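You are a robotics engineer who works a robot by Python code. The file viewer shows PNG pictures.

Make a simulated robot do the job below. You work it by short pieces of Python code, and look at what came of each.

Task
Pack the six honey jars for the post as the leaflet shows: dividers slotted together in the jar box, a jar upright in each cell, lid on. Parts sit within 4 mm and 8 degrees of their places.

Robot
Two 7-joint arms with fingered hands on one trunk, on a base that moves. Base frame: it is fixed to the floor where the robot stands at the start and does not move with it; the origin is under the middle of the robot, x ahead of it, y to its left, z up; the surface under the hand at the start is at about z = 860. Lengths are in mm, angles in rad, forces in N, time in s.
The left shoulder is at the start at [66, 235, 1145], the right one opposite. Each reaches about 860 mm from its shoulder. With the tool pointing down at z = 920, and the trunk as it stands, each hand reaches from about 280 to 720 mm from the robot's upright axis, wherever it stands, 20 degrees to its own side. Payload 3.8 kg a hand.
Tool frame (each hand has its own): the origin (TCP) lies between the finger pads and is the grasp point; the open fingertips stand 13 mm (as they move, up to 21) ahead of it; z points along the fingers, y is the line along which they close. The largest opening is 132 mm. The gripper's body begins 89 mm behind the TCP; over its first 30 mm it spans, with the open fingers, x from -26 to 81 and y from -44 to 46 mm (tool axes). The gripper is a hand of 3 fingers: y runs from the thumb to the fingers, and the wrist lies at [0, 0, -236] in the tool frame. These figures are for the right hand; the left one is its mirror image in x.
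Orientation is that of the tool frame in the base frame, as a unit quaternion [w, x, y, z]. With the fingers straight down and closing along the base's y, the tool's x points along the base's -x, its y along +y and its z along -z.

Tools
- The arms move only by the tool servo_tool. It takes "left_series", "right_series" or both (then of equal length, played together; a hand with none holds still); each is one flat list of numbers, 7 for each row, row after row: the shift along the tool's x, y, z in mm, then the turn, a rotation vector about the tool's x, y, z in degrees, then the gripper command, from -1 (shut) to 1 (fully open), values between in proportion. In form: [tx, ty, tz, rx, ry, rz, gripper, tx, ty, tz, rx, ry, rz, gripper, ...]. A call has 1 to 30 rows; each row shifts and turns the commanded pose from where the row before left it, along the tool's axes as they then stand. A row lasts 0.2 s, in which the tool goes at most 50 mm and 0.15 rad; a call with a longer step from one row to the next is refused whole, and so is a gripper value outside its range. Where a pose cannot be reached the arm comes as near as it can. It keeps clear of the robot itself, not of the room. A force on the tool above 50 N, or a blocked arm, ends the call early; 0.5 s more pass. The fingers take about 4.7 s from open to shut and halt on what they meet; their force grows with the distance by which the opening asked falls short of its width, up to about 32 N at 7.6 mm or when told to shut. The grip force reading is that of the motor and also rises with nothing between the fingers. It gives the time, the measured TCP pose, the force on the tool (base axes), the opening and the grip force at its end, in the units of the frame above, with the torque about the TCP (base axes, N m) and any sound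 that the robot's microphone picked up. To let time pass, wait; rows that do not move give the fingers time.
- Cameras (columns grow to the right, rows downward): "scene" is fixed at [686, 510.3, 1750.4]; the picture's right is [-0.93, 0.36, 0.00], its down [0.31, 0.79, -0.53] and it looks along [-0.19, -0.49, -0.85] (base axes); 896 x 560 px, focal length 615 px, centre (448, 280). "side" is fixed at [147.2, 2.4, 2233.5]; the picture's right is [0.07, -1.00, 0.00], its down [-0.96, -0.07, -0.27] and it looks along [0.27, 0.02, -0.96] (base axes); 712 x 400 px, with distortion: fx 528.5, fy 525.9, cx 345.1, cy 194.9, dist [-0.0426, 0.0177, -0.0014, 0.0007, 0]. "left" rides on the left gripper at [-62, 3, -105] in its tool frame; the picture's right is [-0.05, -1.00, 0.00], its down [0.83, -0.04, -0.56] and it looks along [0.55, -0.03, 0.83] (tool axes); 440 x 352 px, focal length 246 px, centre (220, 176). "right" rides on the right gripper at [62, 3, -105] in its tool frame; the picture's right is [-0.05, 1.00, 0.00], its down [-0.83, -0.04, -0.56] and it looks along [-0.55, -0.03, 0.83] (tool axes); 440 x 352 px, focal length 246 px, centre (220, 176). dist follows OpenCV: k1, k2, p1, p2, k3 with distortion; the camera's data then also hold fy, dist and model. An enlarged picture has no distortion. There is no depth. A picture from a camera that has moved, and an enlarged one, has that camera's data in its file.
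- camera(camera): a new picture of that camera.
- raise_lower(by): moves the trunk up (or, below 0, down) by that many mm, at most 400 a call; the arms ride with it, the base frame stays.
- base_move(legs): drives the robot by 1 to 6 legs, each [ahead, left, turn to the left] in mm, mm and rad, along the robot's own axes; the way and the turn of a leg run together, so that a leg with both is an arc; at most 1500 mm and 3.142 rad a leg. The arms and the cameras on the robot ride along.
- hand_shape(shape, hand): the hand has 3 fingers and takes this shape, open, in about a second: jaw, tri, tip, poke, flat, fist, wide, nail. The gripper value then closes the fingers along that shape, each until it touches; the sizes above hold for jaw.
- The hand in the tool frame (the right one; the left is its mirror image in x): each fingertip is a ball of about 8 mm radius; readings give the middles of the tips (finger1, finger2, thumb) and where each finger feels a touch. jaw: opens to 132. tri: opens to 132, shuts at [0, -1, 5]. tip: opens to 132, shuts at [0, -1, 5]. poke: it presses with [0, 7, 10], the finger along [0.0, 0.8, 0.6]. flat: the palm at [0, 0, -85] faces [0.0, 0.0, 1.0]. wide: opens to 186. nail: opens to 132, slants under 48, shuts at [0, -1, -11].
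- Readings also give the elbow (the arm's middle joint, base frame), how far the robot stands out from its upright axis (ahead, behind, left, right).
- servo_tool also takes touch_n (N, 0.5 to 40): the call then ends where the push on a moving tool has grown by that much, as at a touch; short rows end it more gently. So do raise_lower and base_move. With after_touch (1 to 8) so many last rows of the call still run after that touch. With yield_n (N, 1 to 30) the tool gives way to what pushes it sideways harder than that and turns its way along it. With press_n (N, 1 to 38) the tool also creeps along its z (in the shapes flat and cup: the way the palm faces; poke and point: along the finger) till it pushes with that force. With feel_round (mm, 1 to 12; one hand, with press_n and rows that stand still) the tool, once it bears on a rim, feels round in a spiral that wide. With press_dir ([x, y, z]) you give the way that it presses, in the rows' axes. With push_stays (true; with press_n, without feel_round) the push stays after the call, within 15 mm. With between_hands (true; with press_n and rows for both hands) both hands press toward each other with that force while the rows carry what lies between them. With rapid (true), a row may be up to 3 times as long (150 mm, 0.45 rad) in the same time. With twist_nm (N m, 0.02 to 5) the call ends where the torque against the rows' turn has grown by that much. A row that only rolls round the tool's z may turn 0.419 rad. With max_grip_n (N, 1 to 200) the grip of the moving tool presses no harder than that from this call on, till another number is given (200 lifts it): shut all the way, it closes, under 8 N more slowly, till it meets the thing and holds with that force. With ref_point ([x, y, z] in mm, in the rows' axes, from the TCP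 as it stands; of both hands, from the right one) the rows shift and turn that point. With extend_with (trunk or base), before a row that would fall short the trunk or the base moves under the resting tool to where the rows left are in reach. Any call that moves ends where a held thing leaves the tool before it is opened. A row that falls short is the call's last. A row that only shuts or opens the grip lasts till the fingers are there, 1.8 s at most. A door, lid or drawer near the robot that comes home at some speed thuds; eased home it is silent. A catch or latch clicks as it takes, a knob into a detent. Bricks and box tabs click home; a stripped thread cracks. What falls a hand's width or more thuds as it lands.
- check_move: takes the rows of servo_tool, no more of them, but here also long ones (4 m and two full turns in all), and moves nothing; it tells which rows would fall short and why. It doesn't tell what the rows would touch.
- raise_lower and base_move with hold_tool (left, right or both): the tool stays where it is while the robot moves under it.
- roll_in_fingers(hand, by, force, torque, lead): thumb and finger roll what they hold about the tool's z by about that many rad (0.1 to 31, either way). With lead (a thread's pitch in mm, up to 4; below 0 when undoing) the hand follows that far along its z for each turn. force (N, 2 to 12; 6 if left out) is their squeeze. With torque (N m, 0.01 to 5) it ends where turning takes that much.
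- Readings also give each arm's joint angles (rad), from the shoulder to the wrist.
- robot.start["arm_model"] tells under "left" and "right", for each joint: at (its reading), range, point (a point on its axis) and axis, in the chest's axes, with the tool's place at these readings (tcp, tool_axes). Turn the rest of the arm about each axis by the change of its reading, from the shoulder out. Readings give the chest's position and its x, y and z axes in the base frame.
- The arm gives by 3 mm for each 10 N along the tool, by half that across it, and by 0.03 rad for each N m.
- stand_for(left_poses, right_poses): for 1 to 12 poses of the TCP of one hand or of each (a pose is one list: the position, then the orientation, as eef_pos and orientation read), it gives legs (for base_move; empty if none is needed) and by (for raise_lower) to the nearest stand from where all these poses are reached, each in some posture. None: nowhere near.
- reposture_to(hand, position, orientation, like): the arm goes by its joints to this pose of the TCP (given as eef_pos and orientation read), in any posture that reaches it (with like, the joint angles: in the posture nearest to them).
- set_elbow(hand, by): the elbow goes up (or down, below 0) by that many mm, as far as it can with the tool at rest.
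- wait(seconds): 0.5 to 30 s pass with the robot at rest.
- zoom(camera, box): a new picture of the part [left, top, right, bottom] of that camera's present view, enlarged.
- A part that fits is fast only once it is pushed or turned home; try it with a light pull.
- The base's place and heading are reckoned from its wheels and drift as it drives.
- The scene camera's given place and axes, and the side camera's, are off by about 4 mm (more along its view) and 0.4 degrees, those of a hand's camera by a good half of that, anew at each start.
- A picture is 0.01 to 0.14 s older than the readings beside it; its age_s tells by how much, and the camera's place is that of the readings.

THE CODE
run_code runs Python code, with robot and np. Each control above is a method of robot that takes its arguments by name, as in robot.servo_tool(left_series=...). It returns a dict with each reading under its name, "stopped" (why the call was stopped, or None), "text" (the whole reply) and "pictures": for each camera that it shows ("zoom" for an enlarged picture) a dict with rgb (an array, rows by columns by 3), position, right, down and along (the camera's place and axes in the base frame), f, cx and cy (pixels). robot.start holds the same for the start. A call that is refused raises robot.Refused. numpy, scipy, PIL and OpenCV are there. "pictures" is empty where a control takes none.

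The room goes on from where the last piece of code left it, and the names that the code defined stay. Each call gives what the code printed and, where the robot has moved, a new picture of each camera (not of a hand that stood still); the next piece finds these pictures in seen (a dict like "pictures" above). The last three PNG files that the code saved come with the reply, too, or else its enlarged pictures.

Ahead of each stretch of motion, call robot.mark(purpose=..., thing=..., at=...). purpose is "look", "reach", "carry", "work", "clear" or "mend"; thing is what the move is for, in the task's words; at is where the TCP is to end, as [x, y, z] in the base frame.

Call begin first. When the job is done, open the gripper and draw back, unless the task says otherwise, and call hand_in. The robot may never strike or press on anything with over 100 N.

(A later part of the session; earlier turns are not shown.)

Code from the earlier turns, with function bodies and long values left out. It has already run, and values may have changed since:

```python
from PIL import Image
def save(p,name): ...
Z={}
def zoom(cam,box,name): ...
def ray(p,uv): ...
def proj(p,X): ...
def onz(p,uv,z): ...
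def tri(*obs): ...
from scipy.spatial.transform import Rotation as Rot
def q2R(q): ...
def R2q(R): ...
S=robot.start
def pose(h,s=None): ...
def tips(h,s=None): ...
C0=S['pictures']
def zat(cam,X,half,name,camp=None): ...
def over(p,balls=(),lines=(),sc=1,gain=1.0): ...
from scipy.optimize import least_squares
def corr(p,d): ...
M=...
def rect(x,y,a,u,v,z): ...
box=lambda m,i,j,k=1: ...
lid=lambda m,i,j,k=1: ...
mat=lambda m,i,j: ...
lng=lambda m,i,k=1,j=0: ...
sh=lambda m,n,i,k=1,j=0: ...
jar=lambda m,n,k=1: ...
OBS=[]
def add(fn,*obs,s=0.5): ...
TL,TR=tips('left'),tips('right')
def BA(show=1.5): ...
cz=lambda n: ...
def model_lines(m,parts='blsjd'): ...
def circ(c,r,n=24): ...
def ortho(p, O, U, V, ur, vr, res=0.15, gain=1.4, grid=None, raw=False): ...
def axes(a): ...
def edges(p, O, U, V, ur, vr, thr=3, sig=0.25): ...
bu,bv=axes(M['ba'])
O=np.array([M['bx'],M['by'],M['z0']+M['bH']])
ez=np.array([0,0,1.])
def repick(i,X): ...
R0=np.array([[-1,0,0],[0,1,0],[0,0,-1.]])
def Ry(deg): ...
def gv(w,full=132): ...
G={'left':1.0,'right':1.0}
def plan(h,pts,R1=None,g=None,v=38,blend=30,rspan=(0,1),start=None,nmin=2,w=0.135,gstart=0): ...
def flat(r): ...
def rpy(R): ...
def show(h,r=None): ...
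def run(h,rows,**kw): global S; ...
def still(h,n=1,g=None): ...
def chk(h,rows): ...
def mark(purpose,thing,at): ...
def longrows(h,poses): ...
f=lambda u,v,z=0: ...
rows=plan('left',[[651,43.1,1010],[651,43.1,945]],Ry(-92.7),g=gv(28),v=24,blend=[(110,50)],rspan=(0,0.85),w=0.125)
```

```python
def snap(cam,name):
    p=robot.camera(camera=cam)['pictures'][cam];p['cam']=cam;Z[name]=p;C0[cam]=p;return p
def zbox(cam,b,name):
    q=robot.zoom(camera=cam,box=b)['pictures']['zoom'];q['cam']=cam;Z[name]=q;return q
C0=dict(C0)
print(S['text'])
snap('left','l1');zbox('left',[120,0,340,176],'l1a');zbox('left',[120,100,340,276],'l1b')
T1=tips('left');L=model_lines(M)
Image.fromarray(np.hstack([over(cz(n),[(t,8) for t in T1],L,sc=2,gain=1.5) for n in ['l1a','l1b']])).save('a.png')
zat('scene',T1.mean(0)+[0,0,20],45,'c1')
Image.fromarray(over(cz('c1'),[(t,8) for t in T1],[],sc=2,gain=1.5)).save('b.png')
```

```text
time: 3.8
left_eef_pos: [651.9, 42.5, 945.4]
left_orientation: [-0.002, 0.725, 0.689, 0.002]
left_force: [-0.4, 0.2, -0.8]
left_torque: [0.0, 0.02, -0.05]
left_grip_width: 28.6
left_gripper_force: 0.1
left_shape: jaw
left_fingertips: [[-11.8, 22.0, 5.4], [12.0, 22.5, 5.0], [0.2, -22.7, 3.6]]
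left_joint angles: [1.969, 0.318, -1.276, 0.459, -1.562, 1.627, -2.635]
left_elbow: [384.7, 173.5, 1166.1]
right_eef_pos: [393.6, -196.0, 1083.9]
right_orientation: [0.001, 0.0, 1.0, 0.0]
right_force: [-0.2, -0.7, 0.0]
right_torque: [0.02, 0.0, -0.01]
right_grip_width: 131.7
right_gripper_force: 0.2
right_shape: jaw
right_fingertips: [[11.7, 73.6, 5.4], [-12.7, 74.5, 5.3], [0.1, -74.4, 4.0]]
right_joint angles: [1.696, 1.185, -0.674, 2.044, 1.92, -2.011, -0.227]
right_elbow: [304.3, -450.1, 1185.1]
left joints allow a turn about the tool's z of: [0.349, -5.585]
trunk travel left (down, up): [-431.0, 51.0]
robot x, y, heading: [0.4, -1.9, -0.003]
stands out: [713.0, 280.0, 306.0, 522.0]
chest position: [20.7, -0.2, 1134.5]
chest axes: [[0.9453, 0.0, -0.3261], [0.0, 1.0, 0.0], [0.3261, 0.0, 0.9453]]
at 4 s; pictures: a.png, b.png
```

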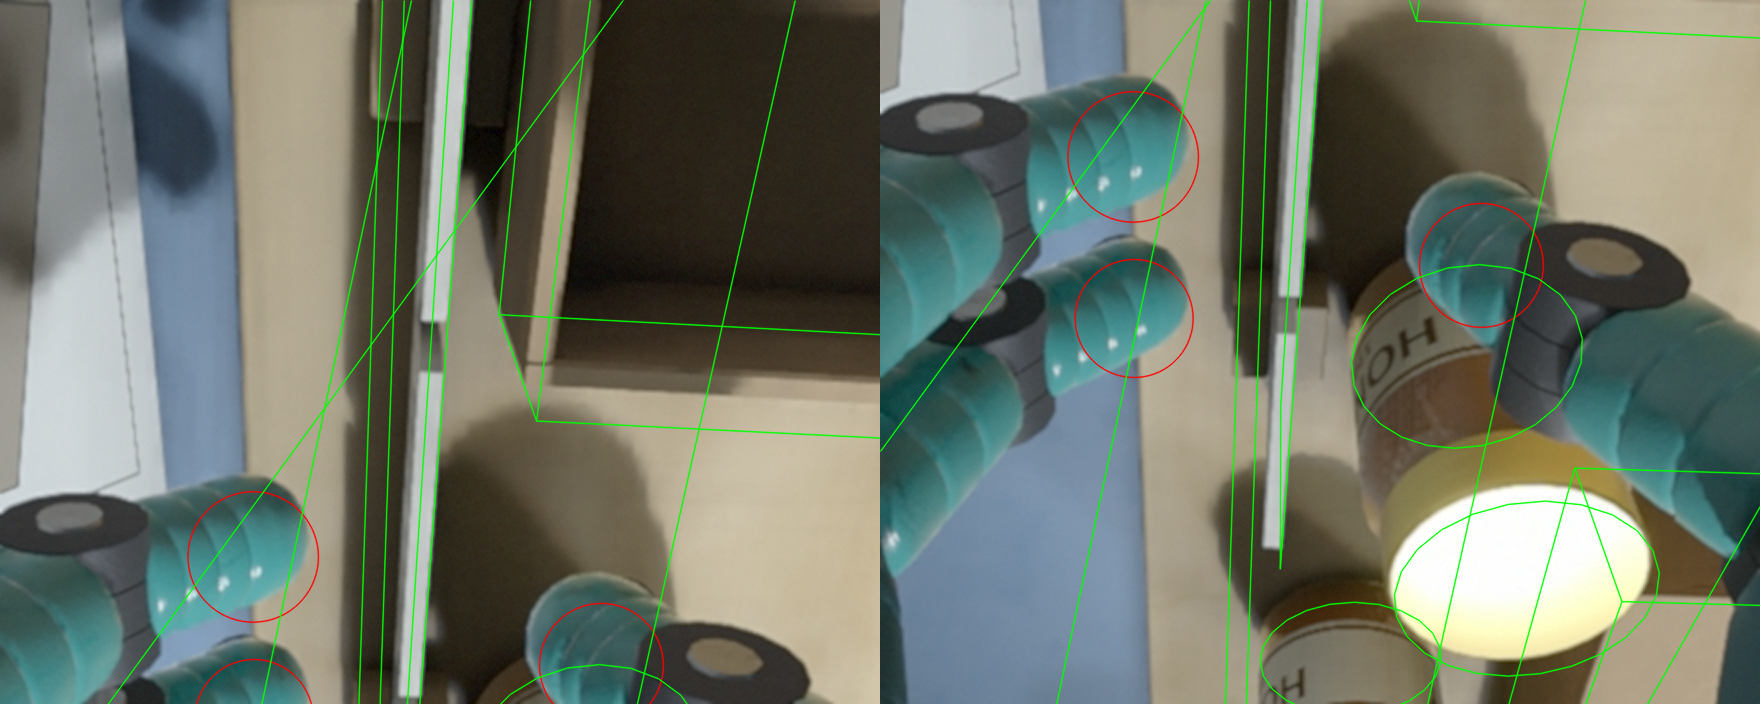

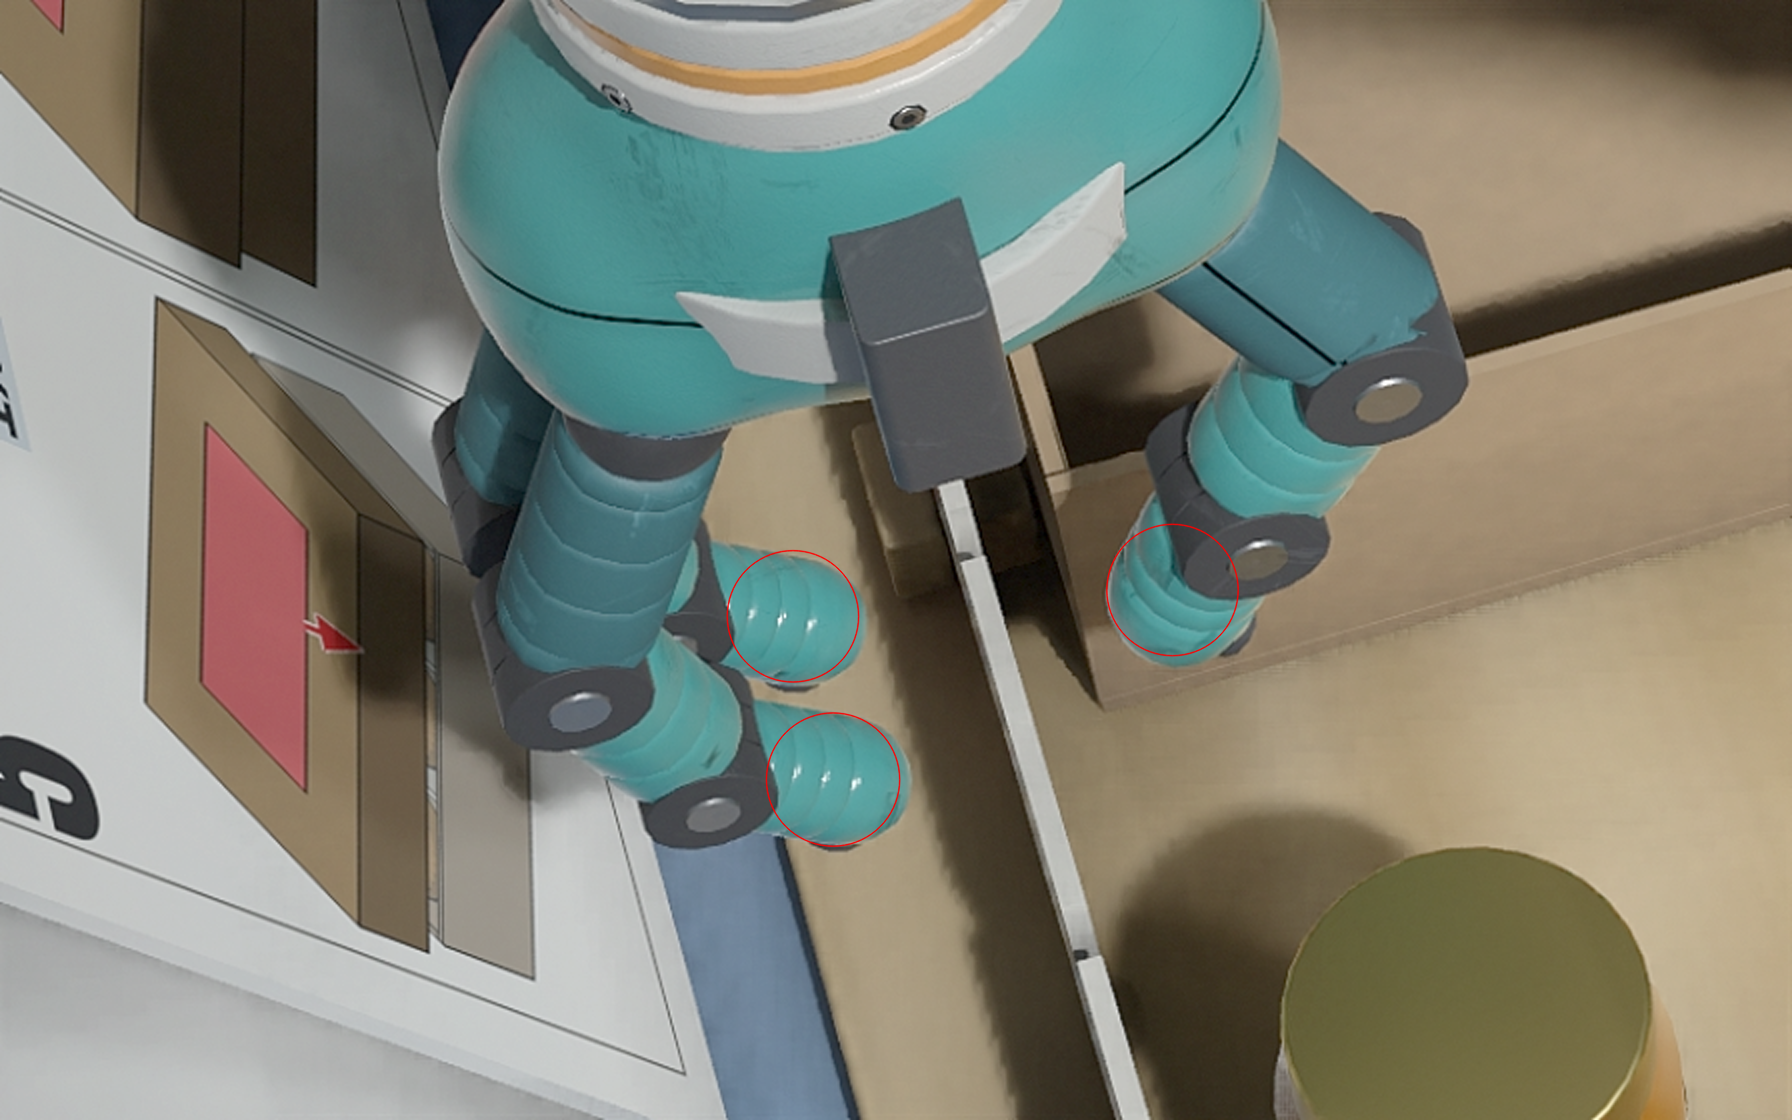

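```python
lp=lambda m,u,k=1:rect(m['lx'],m['ly'],m['la'],u,0,m['z0']+k*m['dH'])
add(lambda m:box(m,1,1),('l1a',(261,191.5)));add(lambda m:box(m,1,1,0),('l1a',(245,143)),s=1.2)
add(lambda m:lp(m,-33.1),('l1a',(217,161)));add(lambda m:lp(m,-25.5),('l1a',(215.5,186)),('c1',(486,280)))
add(lambda m:lp(m,25.5),('l1b',(205,148.5)));add(lambda m:lp(m,33.1),('l1b',(203,166.5)),('c1',(544.5,479)));add(lambda m:lp(m,84),('l1b',(196,274)))
add(lambda m:jar(m,'L1'),('l1b',(320,287)),s=1)
for j,(a,b) in enumerate([((120,68.5),(397,308.5)),((124,148),(421.5,390)),((294,117),(587,299.5))]): add(lambda m,j=j:T1[j],('l1b',a),('c1',b),s=0.7)
OBS[18]=(lambda m:lp(m,-84),)+OBS[18][1:]
for i,o in enumerate(OBS):
    if o[1] in('left0','right0') and o[3]==0.8: OBS[i]=o[:3]+(1.5,)
BA()
Image.fromarray(np.hstack([over(cz(n),[(t,8) for t in T1],model_lines(M,'bl'),sc=2,gain=1.5) for n in ['l1a','l1b']])).save('a.png')
Image.fromarray(np.hstack([over(cz(h+'0'),[(t,8) for t in T],model_lines(M,'bd'),sc=2,gain=1.5) for h,T in [('left',TL),('right',TR)]])).save('b.png')
```

```text
z0 867.5±0.7; bx 545.7±0.3; by -40.4±0.3; ba -2.7±0.1; bL 180.0±0.3; bW 120.8±0.4; bH 58.3±0.6; t 3.0±100.0; lx 651.2±0.3; ly 41.9±0.3; la 87.3±0.1; lL 171.8±0.6; dH 50.3±0.6; s1x 605.5±0.4; s1y -176.0±0.4; s1a 87.2±0.2; s2x 650.3±0.4; s2y -178.2±0.4; s2a 87.2±0.2; sL 113.7±0.3; jH 71.8±0.6; R1x 496.3±0.4; R1y -172.1±0.5; R2x 538.6±0.5; R2y -261.5±0.6; R3x 453.8±0.5; R3y -279.9±0.6; L1x 614.0±0.4; L1y 109.2±0.4; L2x 635.2±0.6; L2y 215.7±0.6; L3x 650.7±0.5; L3y 322.1±0.5; dx 520.7±0.4; dy 243.8±0.4; da 88.0±0.1; dL 187.8±0.5; dW 128.5±0.4; dHt 41.6±0.9; mx 555.1±0.5; my 26.5±0.4; ma 87.2±0.1; mL 698.2±0.8; mW 253.3±0.8
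scene [-0.69, 1.67, -4.21, 0.31, -0.05, -0.17]
side [-1.04, -1.63, -3.07, -0.09, 0.29, 0.13]
left [-0.92, 2.84, -1.48, 0.3, -0.25, -0.1]
right [0.42, 2.84, -2.63, 0.02, 0.03, -0.04]
10 l_1 [241. 269.] [-2.4 -1.7]
12 l_1 [191. 234.] [-2.3 -1.8]
22 r_2 [203. 338.] [0.7 1.5]
46 s_lid [467. 356.] [-2.   0.6]
48 left0 [238.  104.5] [-1.  -3.3]
49 s_lid [488. 179.] [1.8 1. ]
63 left0 [ 75.  128.5] [-1.4 -2.3]
66 left0 [ 86.5 170. ] [-1.3 -2.2]
70 st_right0 [340. 157.] [-1.3 -1.6]
75 st_right1 [333. 198.] [ 0.6 -2. ]
77 l1a [261.  191.5] [0.5 1.6]
79 l1a [217. 161.] [ 0.2 -1.6]
91 l1b [294. 117.] [1.  2.6]
rms 0.8469623770206718
at 4 s; pictures: a.png, b.png
```

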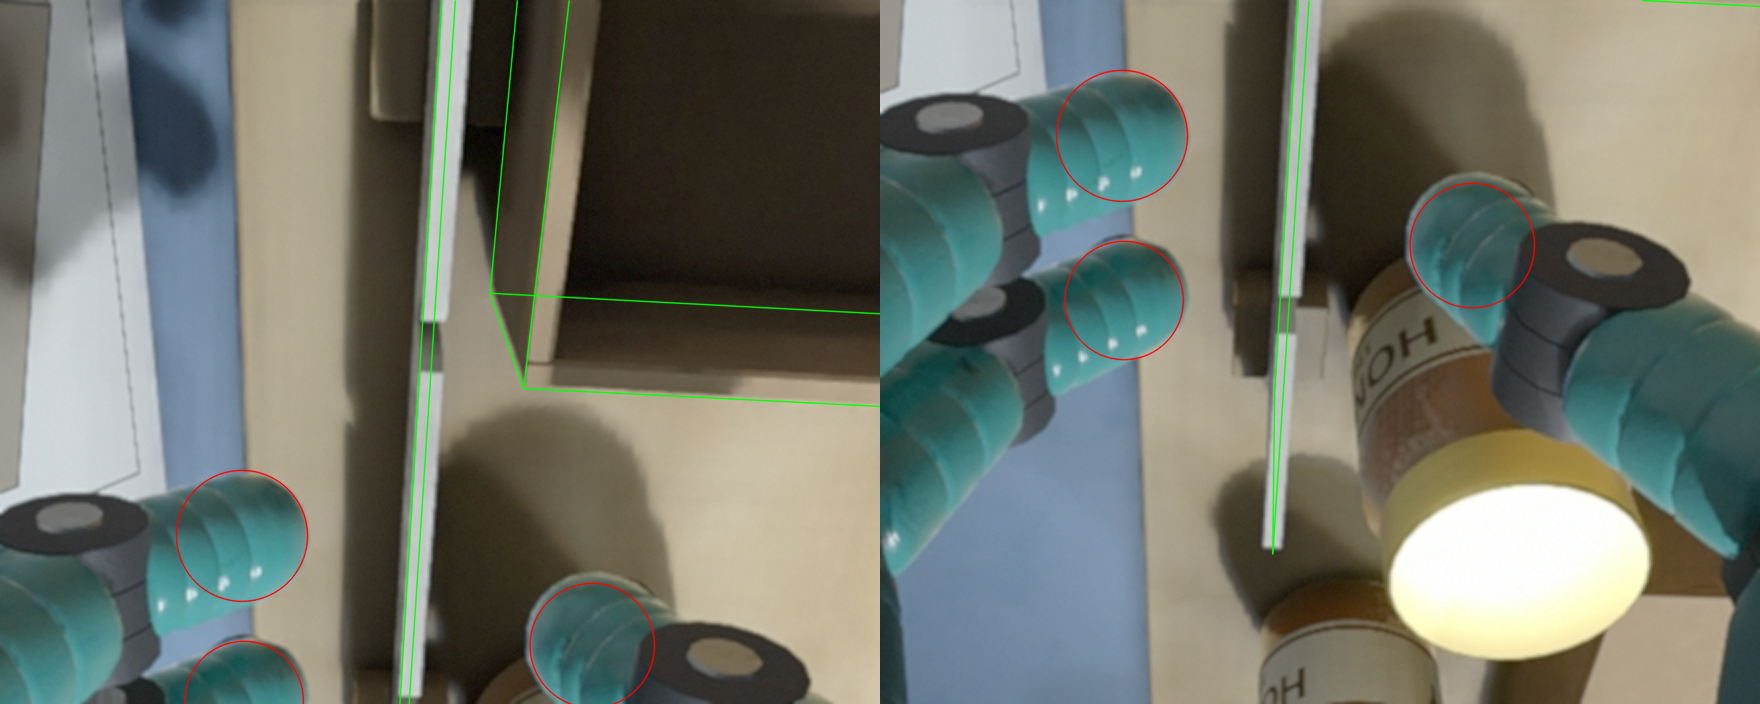

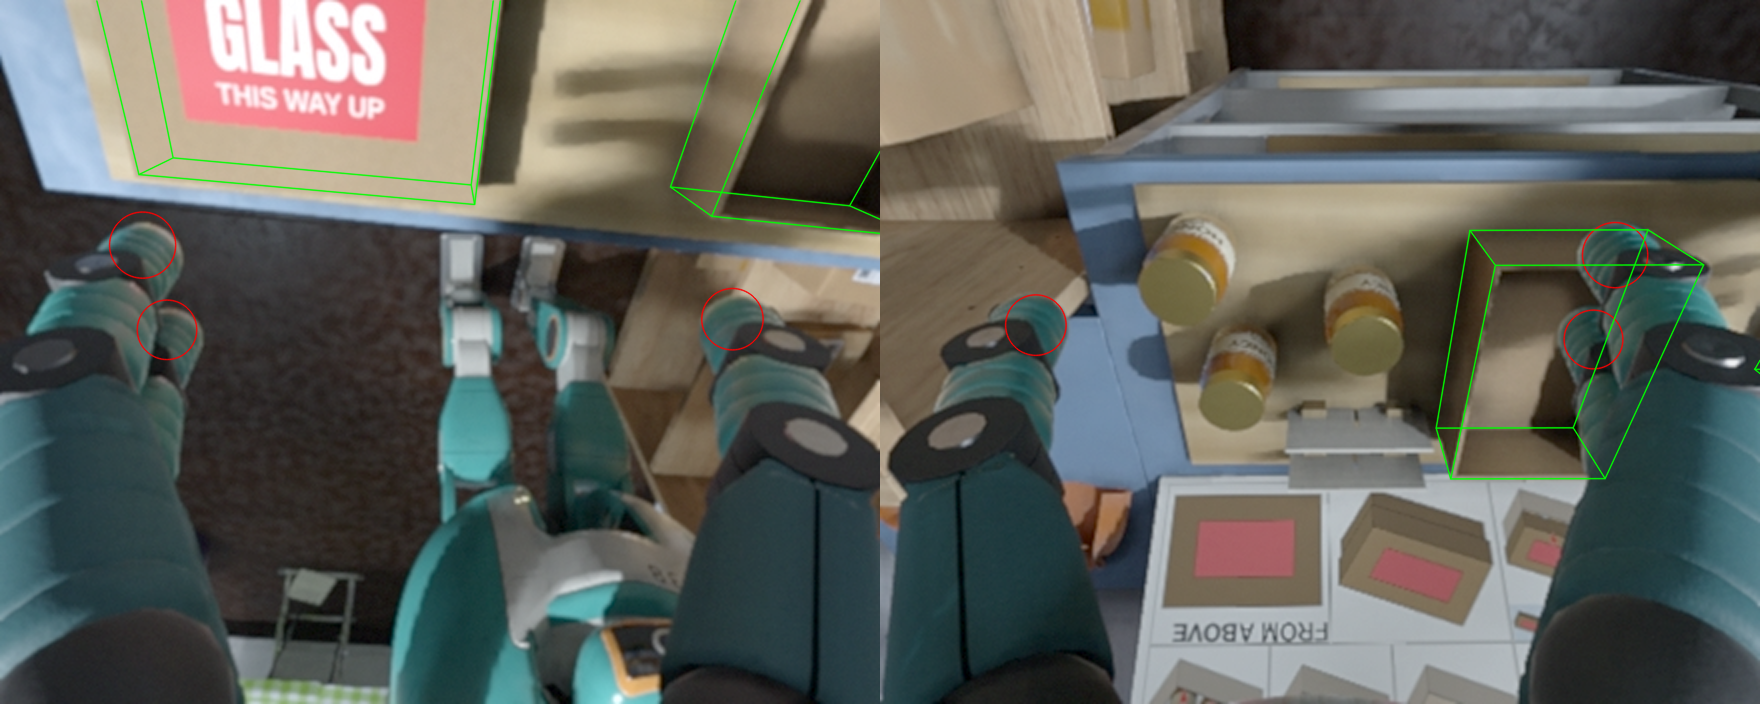

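```python
rows=plan('left',[[651.6,41.9,908]],Ry(-92.7),g=gv(18),v=14)
r=run('left',rows)
r=run('left',still('left',1,-1),max_grip_n=15)
print([l for l in r['text'].split('\n') if 'left' in l])
snap('left','l2');zbox('left',[120,80,340,256],'l2b');zat('scene',lng(M,0),60,'c2')
T=tips('left')
Image.fromarray(over(cz('l2b'),[(t,8) for t in T],[],sc=2,gain=1.5)).save('a.png')
Image.fromarray(over(cz('c2'),[(t,8) for t in T],model_lines(M,'l'),sc=2,gain=1.5)).save('b.png')
```

```text
t 5.2 left [650.4  42.4 906.8] yaw,ry,rx [-92.27, 0.25, -0.24] F [-0.3, 0.0, -0.3] T [0.0, -0.02, -0.01] w 18.5 gf 0.1 stop None
   tips [[-11.8, 17.0, 4.3], [11.6, 17.2, 4.9], [0.4, -18.1, 4.4]] j [1.909, 0.314, -1.285, 0.482, -1.569, 1.569, -2.616] {"left joints allow a turn about the tool's z of": [0.349, -5.585]}
t 6.6 left [650.4  42.3 906.9] yaw,ry,rx [-92.27, 0.17, -0.32] F [1.1, 0.1, 0.0] T [0.0, -0.05, 0.0] w 0.0 gf 14.6 stop None
   tips [[-12.3, 5.6, 4.8], [12.1, 6.4, 5.1], [-0.8, -7.6, 4.1]] j [1.909, 0.314, -1.285, 0.482, -1.571, 1.569, -2.615] {'left_mean force': [0.14, 0.23, 0.21], 'left_touch': [[-11.0, 1.1, 4.8], [11.8, 0.7, 4.7], [-0.4, -2.0, 4.6]], 'right_mean force': [0.05, -0.17, -0.07], "left joints allow a turn about the tool's z of": [0.349, -5.585]}
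['left_eef_pos: [650.4, 42.3, 906.9]', 'left_orientation: [0.001, 0.721, 0.693, -0.003]', 'left_force: [1.1, 0.1, 0.0]', 'left_mean force: [0.14, 0.23, 0.21]', 'left_torque: [0.0, -0.05, 0.0]', 'left_grip_width: 0.0', 'left_gripper_force: 14.6', 'left_shape: jaw', 'left_fingertips: [[-12.3, 5.6, 4.8], [12.1, 6.4, 5.1], [-0.8, -7.6, 4.1]]', 'left_touch: [[-11.0, 1.1, 4.8], [11.8, 0.7, 4.7], [-0.4, -2.0, 4.6]]', 'left_joint angles: [1.909, 0.314, -1.285, 0.482, -1.571, 1.569, -2.615]', 'left_elbow: [384.1, 177.7, 1145.2]', "left joints allow a turn about the tool's z of: [0.349, -5.585]", 'trunk travel left (down, up): [-431.0, 51.0]']
at 7 s; pictures: scene, left, side, a.png, b.png
```

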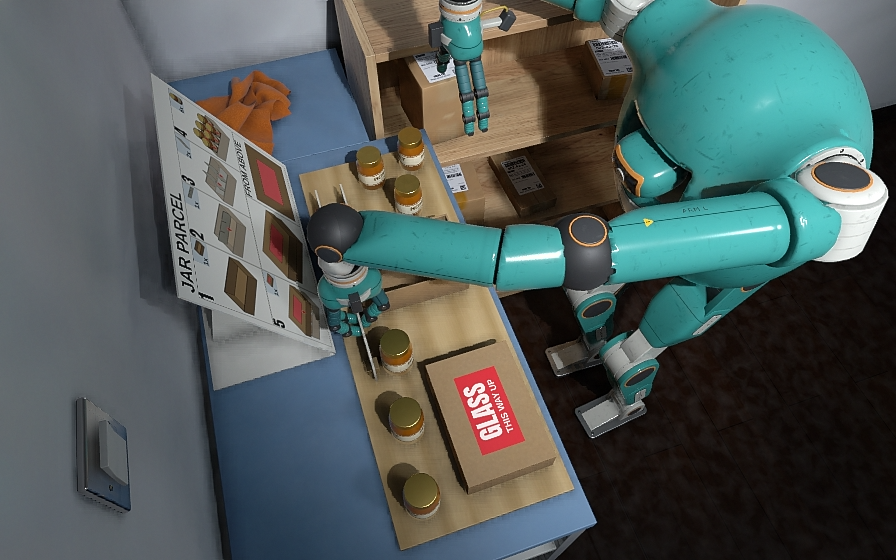

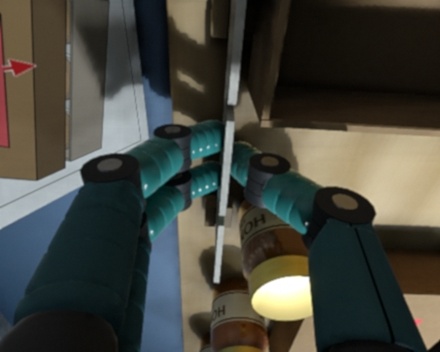

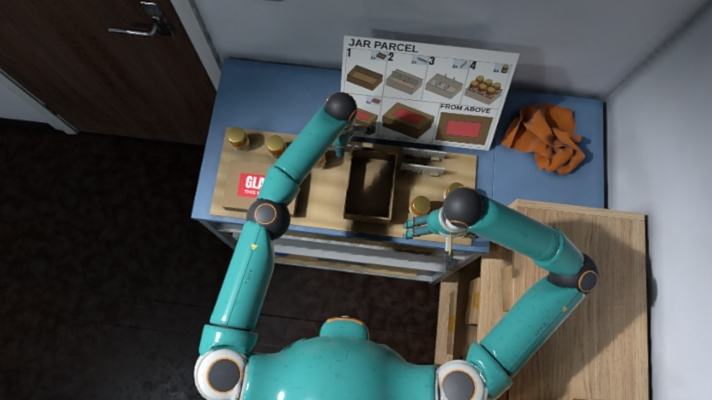

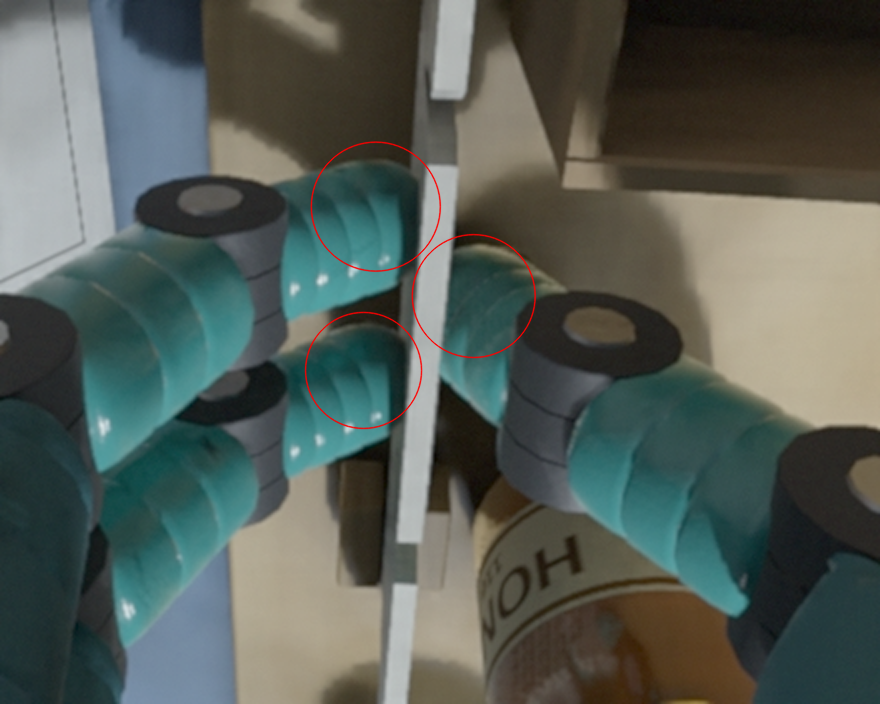

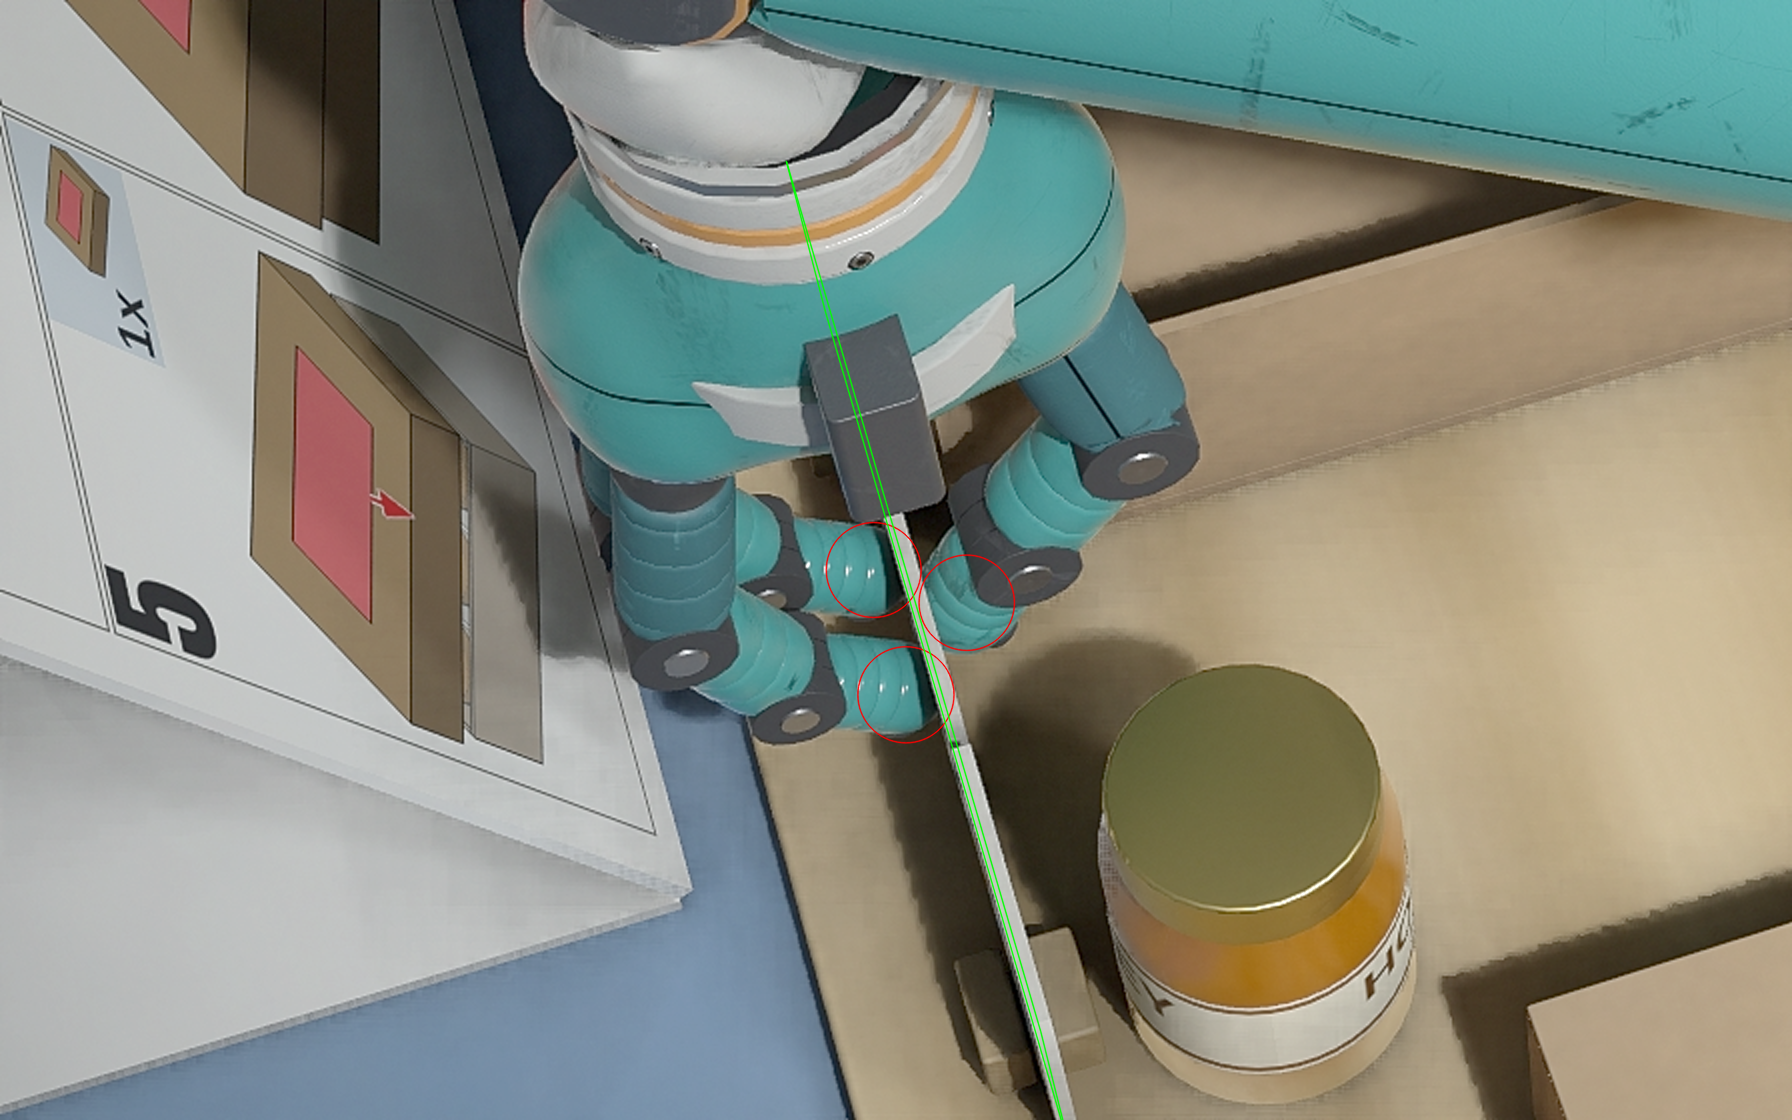

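```python
CMD={'right':pose('right',robot.start),'left':(np.array([650.7,42.5,907.6]),Rot.from_euler('zyx',[-92.48,0.0,-0.32],degrees=True).as_matrix()@R0)}
def run(h,rows,**kw):
    global S
    rows=np.array(rows,float).reshape(-1,7)
    r=robot.servo_tool(**{h+'_series':flat(rows)},**kw);S=r;G[h]=float(rows[-1,6])
    p,R=CMD[h]
    for a in rows: p=p+R@a[:3];R=R@Rot.from_rotvec(np.radians(a[3:6])).as_matrix()
    CMD[h]=(p,R)
    if r['stopped'] or 'press_n' in kw or 'yield_n' in kw or np.linalg.norm(p-pose(h)[0])>4: CMD[h]=pose(h);print('cmd reset; wanted',p)
    show(h);return r
def path(h,pts,R1=None,**kw): return plan(h,pts,R1,start=CMD[h],**kw)
pg,Rg=pose('left');LONG_T=Rg.T@(lng(M,0)-pg);print(LONG_T)
mark('carry','long divider',[545.7,-40,910])
rows=path('left',[[650.7,42.5,998],[545.7,-39.9,998],[545.7,-39.9,972]],Ry(-2.7),v=22,blend=[(22,30),(30,20)],rspan=(0.30,0.9),w=0.13)
print(len(rows));r=run('left',rows)
```

```text
[ -0.4   0.8 -10.9]
18
t 10.5 left [545.7 -40.1 972.5] yaw,ry,rx [-2.52, 0.23, -0.11] F [0.0, -0.3, 1.0] T [-0.01, 0.0, 0.01] w 0.0 gf 14.9 stop None
   tips [[-12.3, 5.6, 4.8], [12.1, 6.4, 5.1], [-0.8, -7.6, 4.1]] j [1.986, 0.445, -1.26, 1.119, -1.487, 1.655, -0.51] {'left_touch': [[-10.6, 1.2, 5.0], [12.0, 0.7, 4.9], [-0.6, -1.4, 4.5]], "left joints allow a turn about the tool's z of": [2.443, -3.491]}
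at 11 s; pictures: scene, left, side
```

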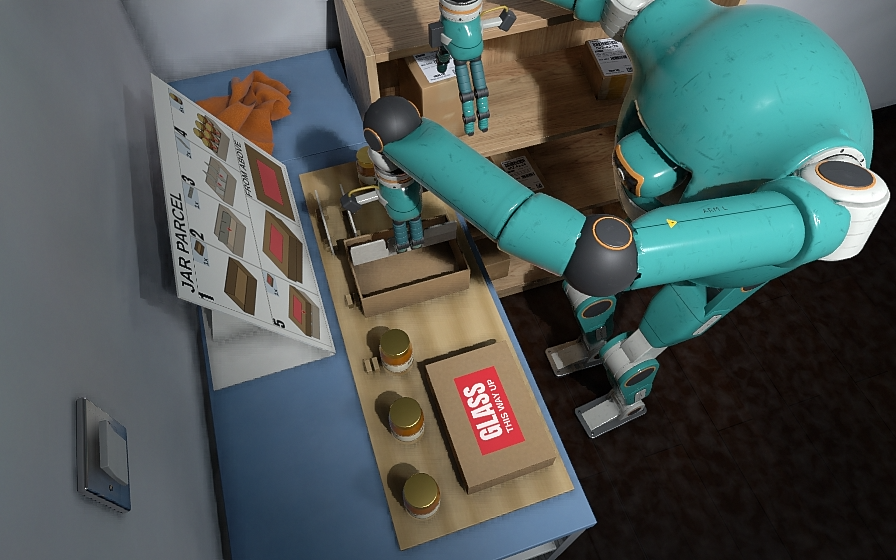

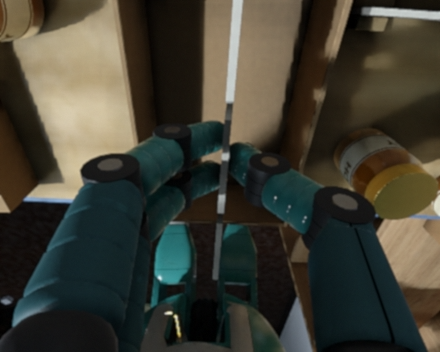

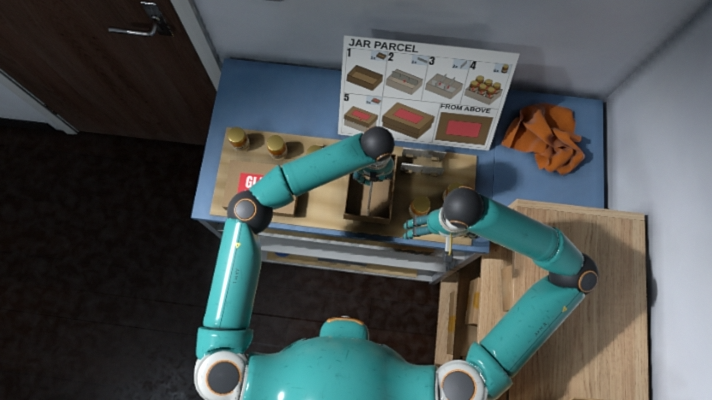

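```python
def boxframe():
    global bu,bv,O
    bu,bv=axes(M['ba']);O=np.array([M['bx'],M['by'],M['z0']+M['bH']])
boxframe()
B=lambda u,v,z=0:O+u*bu+v*bv+z*ez
toB=lambda X:np.array([(X-O)@bu,(X-O)@bv,(X-O)@ez])
zat('scene',B(0,0,20),45,'c3');zat('side',B(-55,0,20),24,'s3');snap('left','l3');zbox('left',[165,190,290,290],'l3b');snap('right','r3');zbox('right',[270,100,440,236],'r3b')
Image.fromarray(ortho(cz('c3'),B(0,1.5),-bu,ez,(-100,100),(-25,70),res=0.12)).save('a.png')
Image.fromarray(over(cz('s3'),[],[(B(-90,-60),B(-90,60)),(B(-93,0),B(-90,0))],sc=2,gain=1.5)).save('b.png')
Image.fromarray(np.hstack([over(cz(n),[],[],sc=2,gain=1.8) for n in ['l3b','r3b']])).save('c.png')
print(toB(pose('left')[0]))
```

```text
[ 0.   0.3 46.7]
at 11 s; pictures: a.png, b.png, c.png
```

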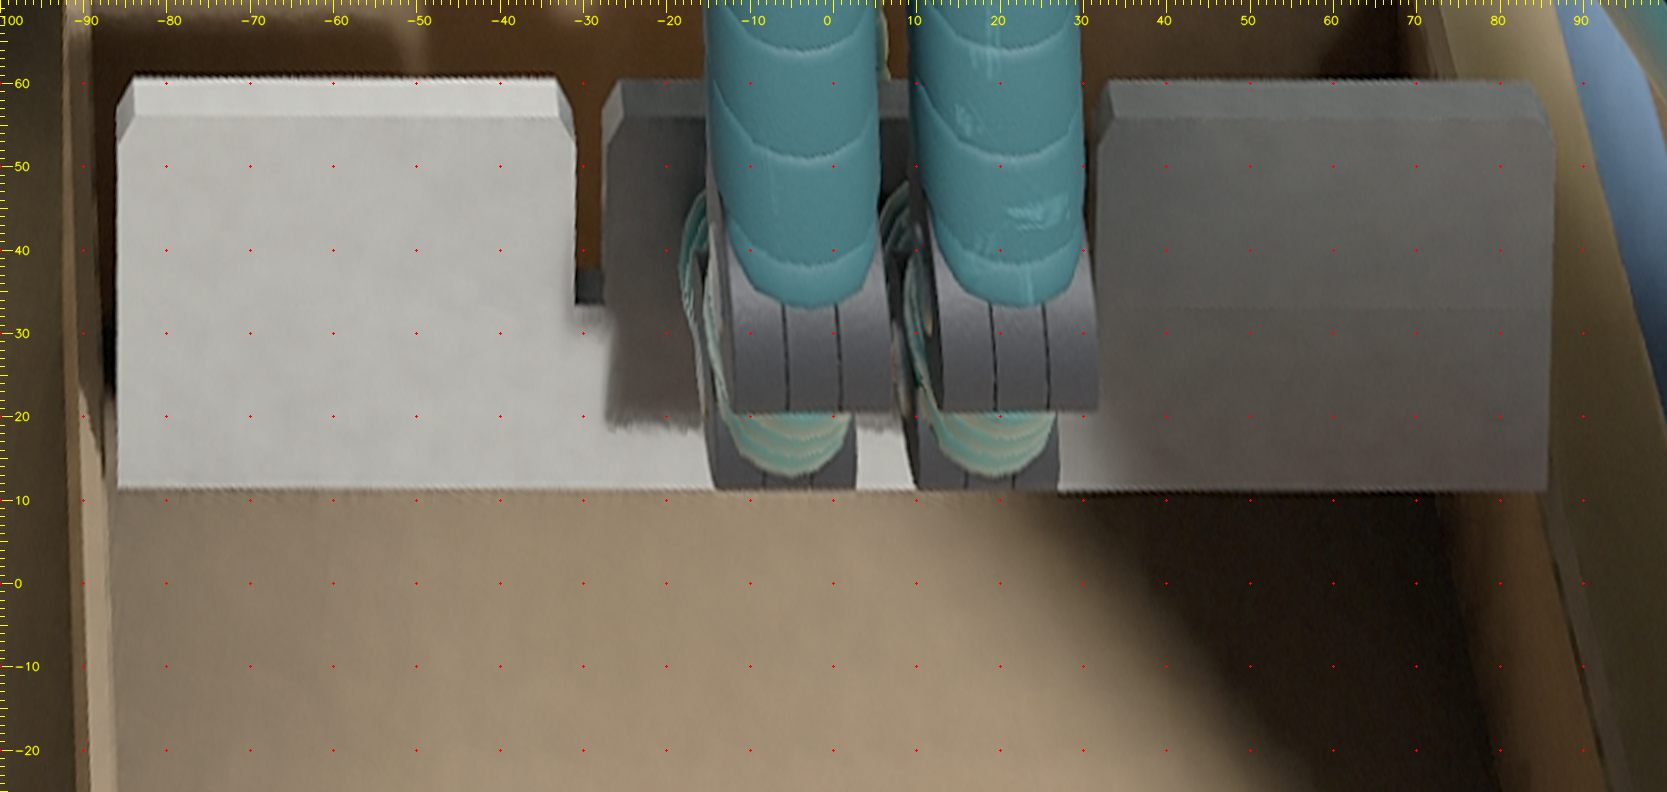

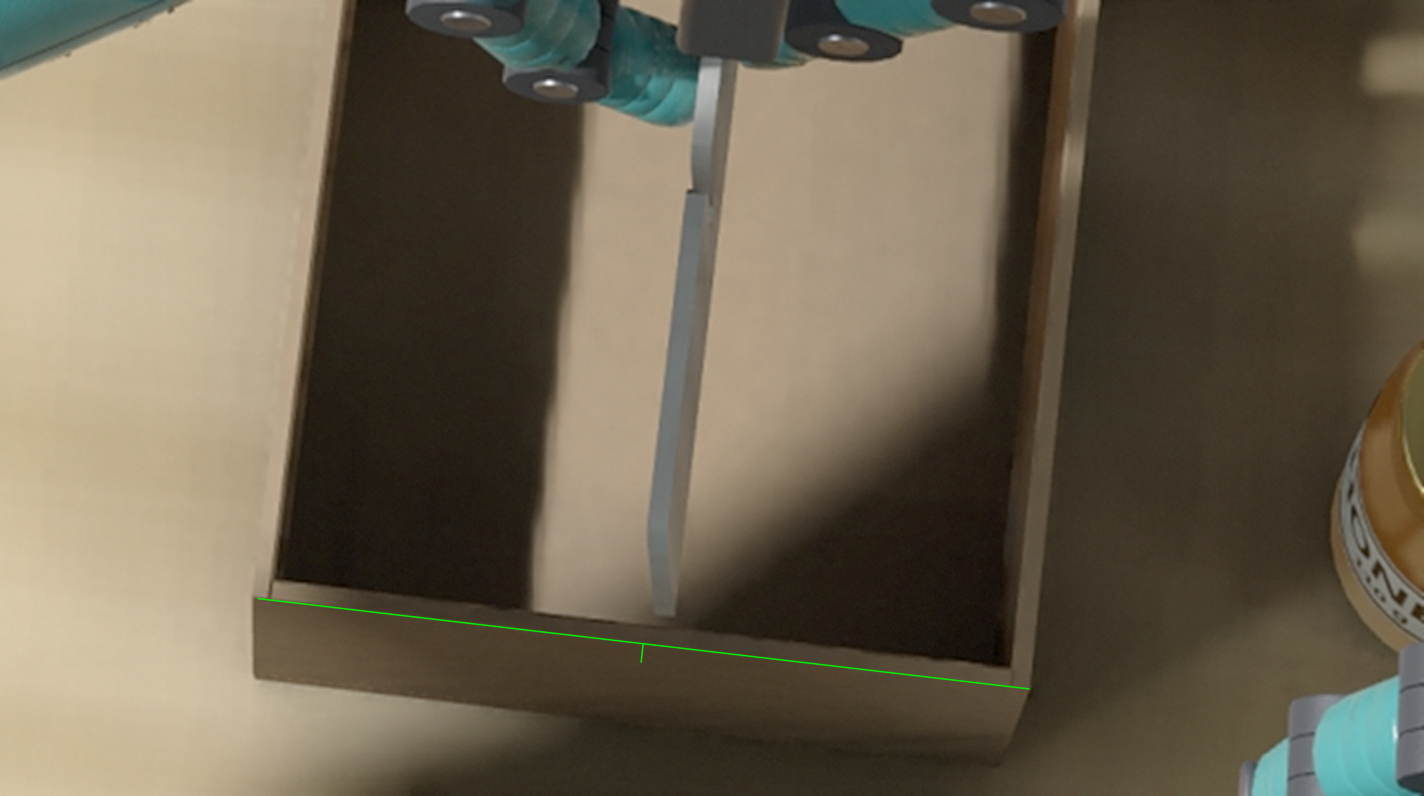

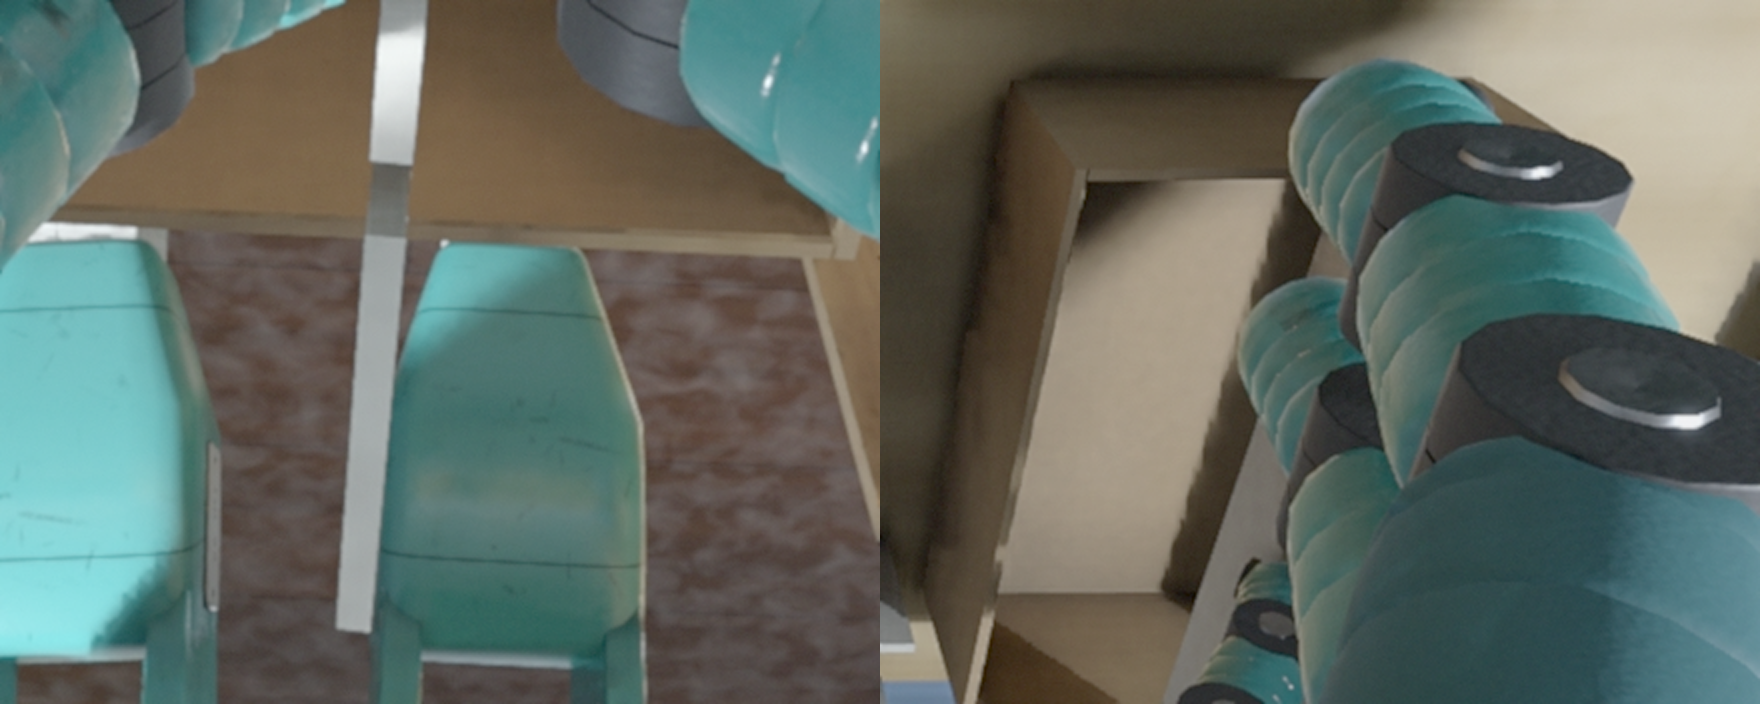

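```python
def fitpose(obs,x0,prior=None):
    # obs: (picture, uv, local point); x = u,v,z (box frame), rotations about u,v,z in deg
    Rb=np.array([bu,bv,ez]).T
    def W(x,q): return B(*x[:3])+Rb@Rot.from_euler('xyz',x[3:6],degrees=True).apply(q)
    def res(x):
        r=[]
        for p,uv,q in obs:
            X=W(x,q);r+=list((proj(p,X)-uv)*((X-p['position'])@p['along'])/p['f'])
        if prior is not None: r+=list((x-np.array(x0))/np.array(prior)*0.3)
        return r
    o=least_squares(res,np.array(x0,float));print('pose',np.round(o.x,2).tolist(),'res',np.round(o.fun,2).tolist());return o.x
pc,ps=cz('c3'),cz('s3')
for H in (49,50):
    obs=[(pc,proj(pc,B(-a,1.5,b)),q) for (a,b),q in [((-83.9,56),(84,1.5,0)),((84.4,55.7),(-84,1.5,0)),((-85.9,11.4),(86,1.5,-H)),((85.7,11.1),(-86,1.5,-H))]]
    obs+=[(ps,np.array(uv)/2,q) for uv,q in [((658,522),(-84,0,0)),((665,616),(-86,0,-H)),((697,192),(-33.1,0,0))]]
    fitpose(obs,[0,0,57,0,0,0])
print([edges(ps,O,bv,bu,sorted((s*53,s*66)),(-84,-70)) for s in (-1,1)])
Image.fromarray(np.hstack([ortho(ps,B(0,0,z),-bv,bu,(-12,12),(-115,-10),res=0.1,gain=1.6) for z in (57.5,8)])).save('a.png')
zbox('left',[180,0,290,88],'l3a');zbox('left',[175,85,285,173],'l3c')
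Image.fromarray(np.hstack([over(cz(n),[],[],sc=2,gain=1.5) for n in ['l3a','l3c']])).save('b.png')
```

```text
pose [-0.29, 0.19, 55.88, -3.83, 0.34, -0.34] res [0.2, 0.12, 0.11, 0.19, 0.26, -0.21, -0.04, -0.03, 0.23, -0.3, -0.1, -0.43, 0.11, 0.25]
pose [-0.28, 0.25, 56.19, -4.17, 0.38, -0.38] res [0.16, -0.02, 0.15, 0.07, 0.31, -0.1, -0.09, 0.15, 0.12, -0.4, 0.1, -0.22, 0.04, 0.15]
[[(-60.1, 38), (-56.9, -38), (-55.4, -7)], [(56.4, 11), (58.4, 103), (60.9, -8)]]
at 11 s; pictures: a.png, b.png
```

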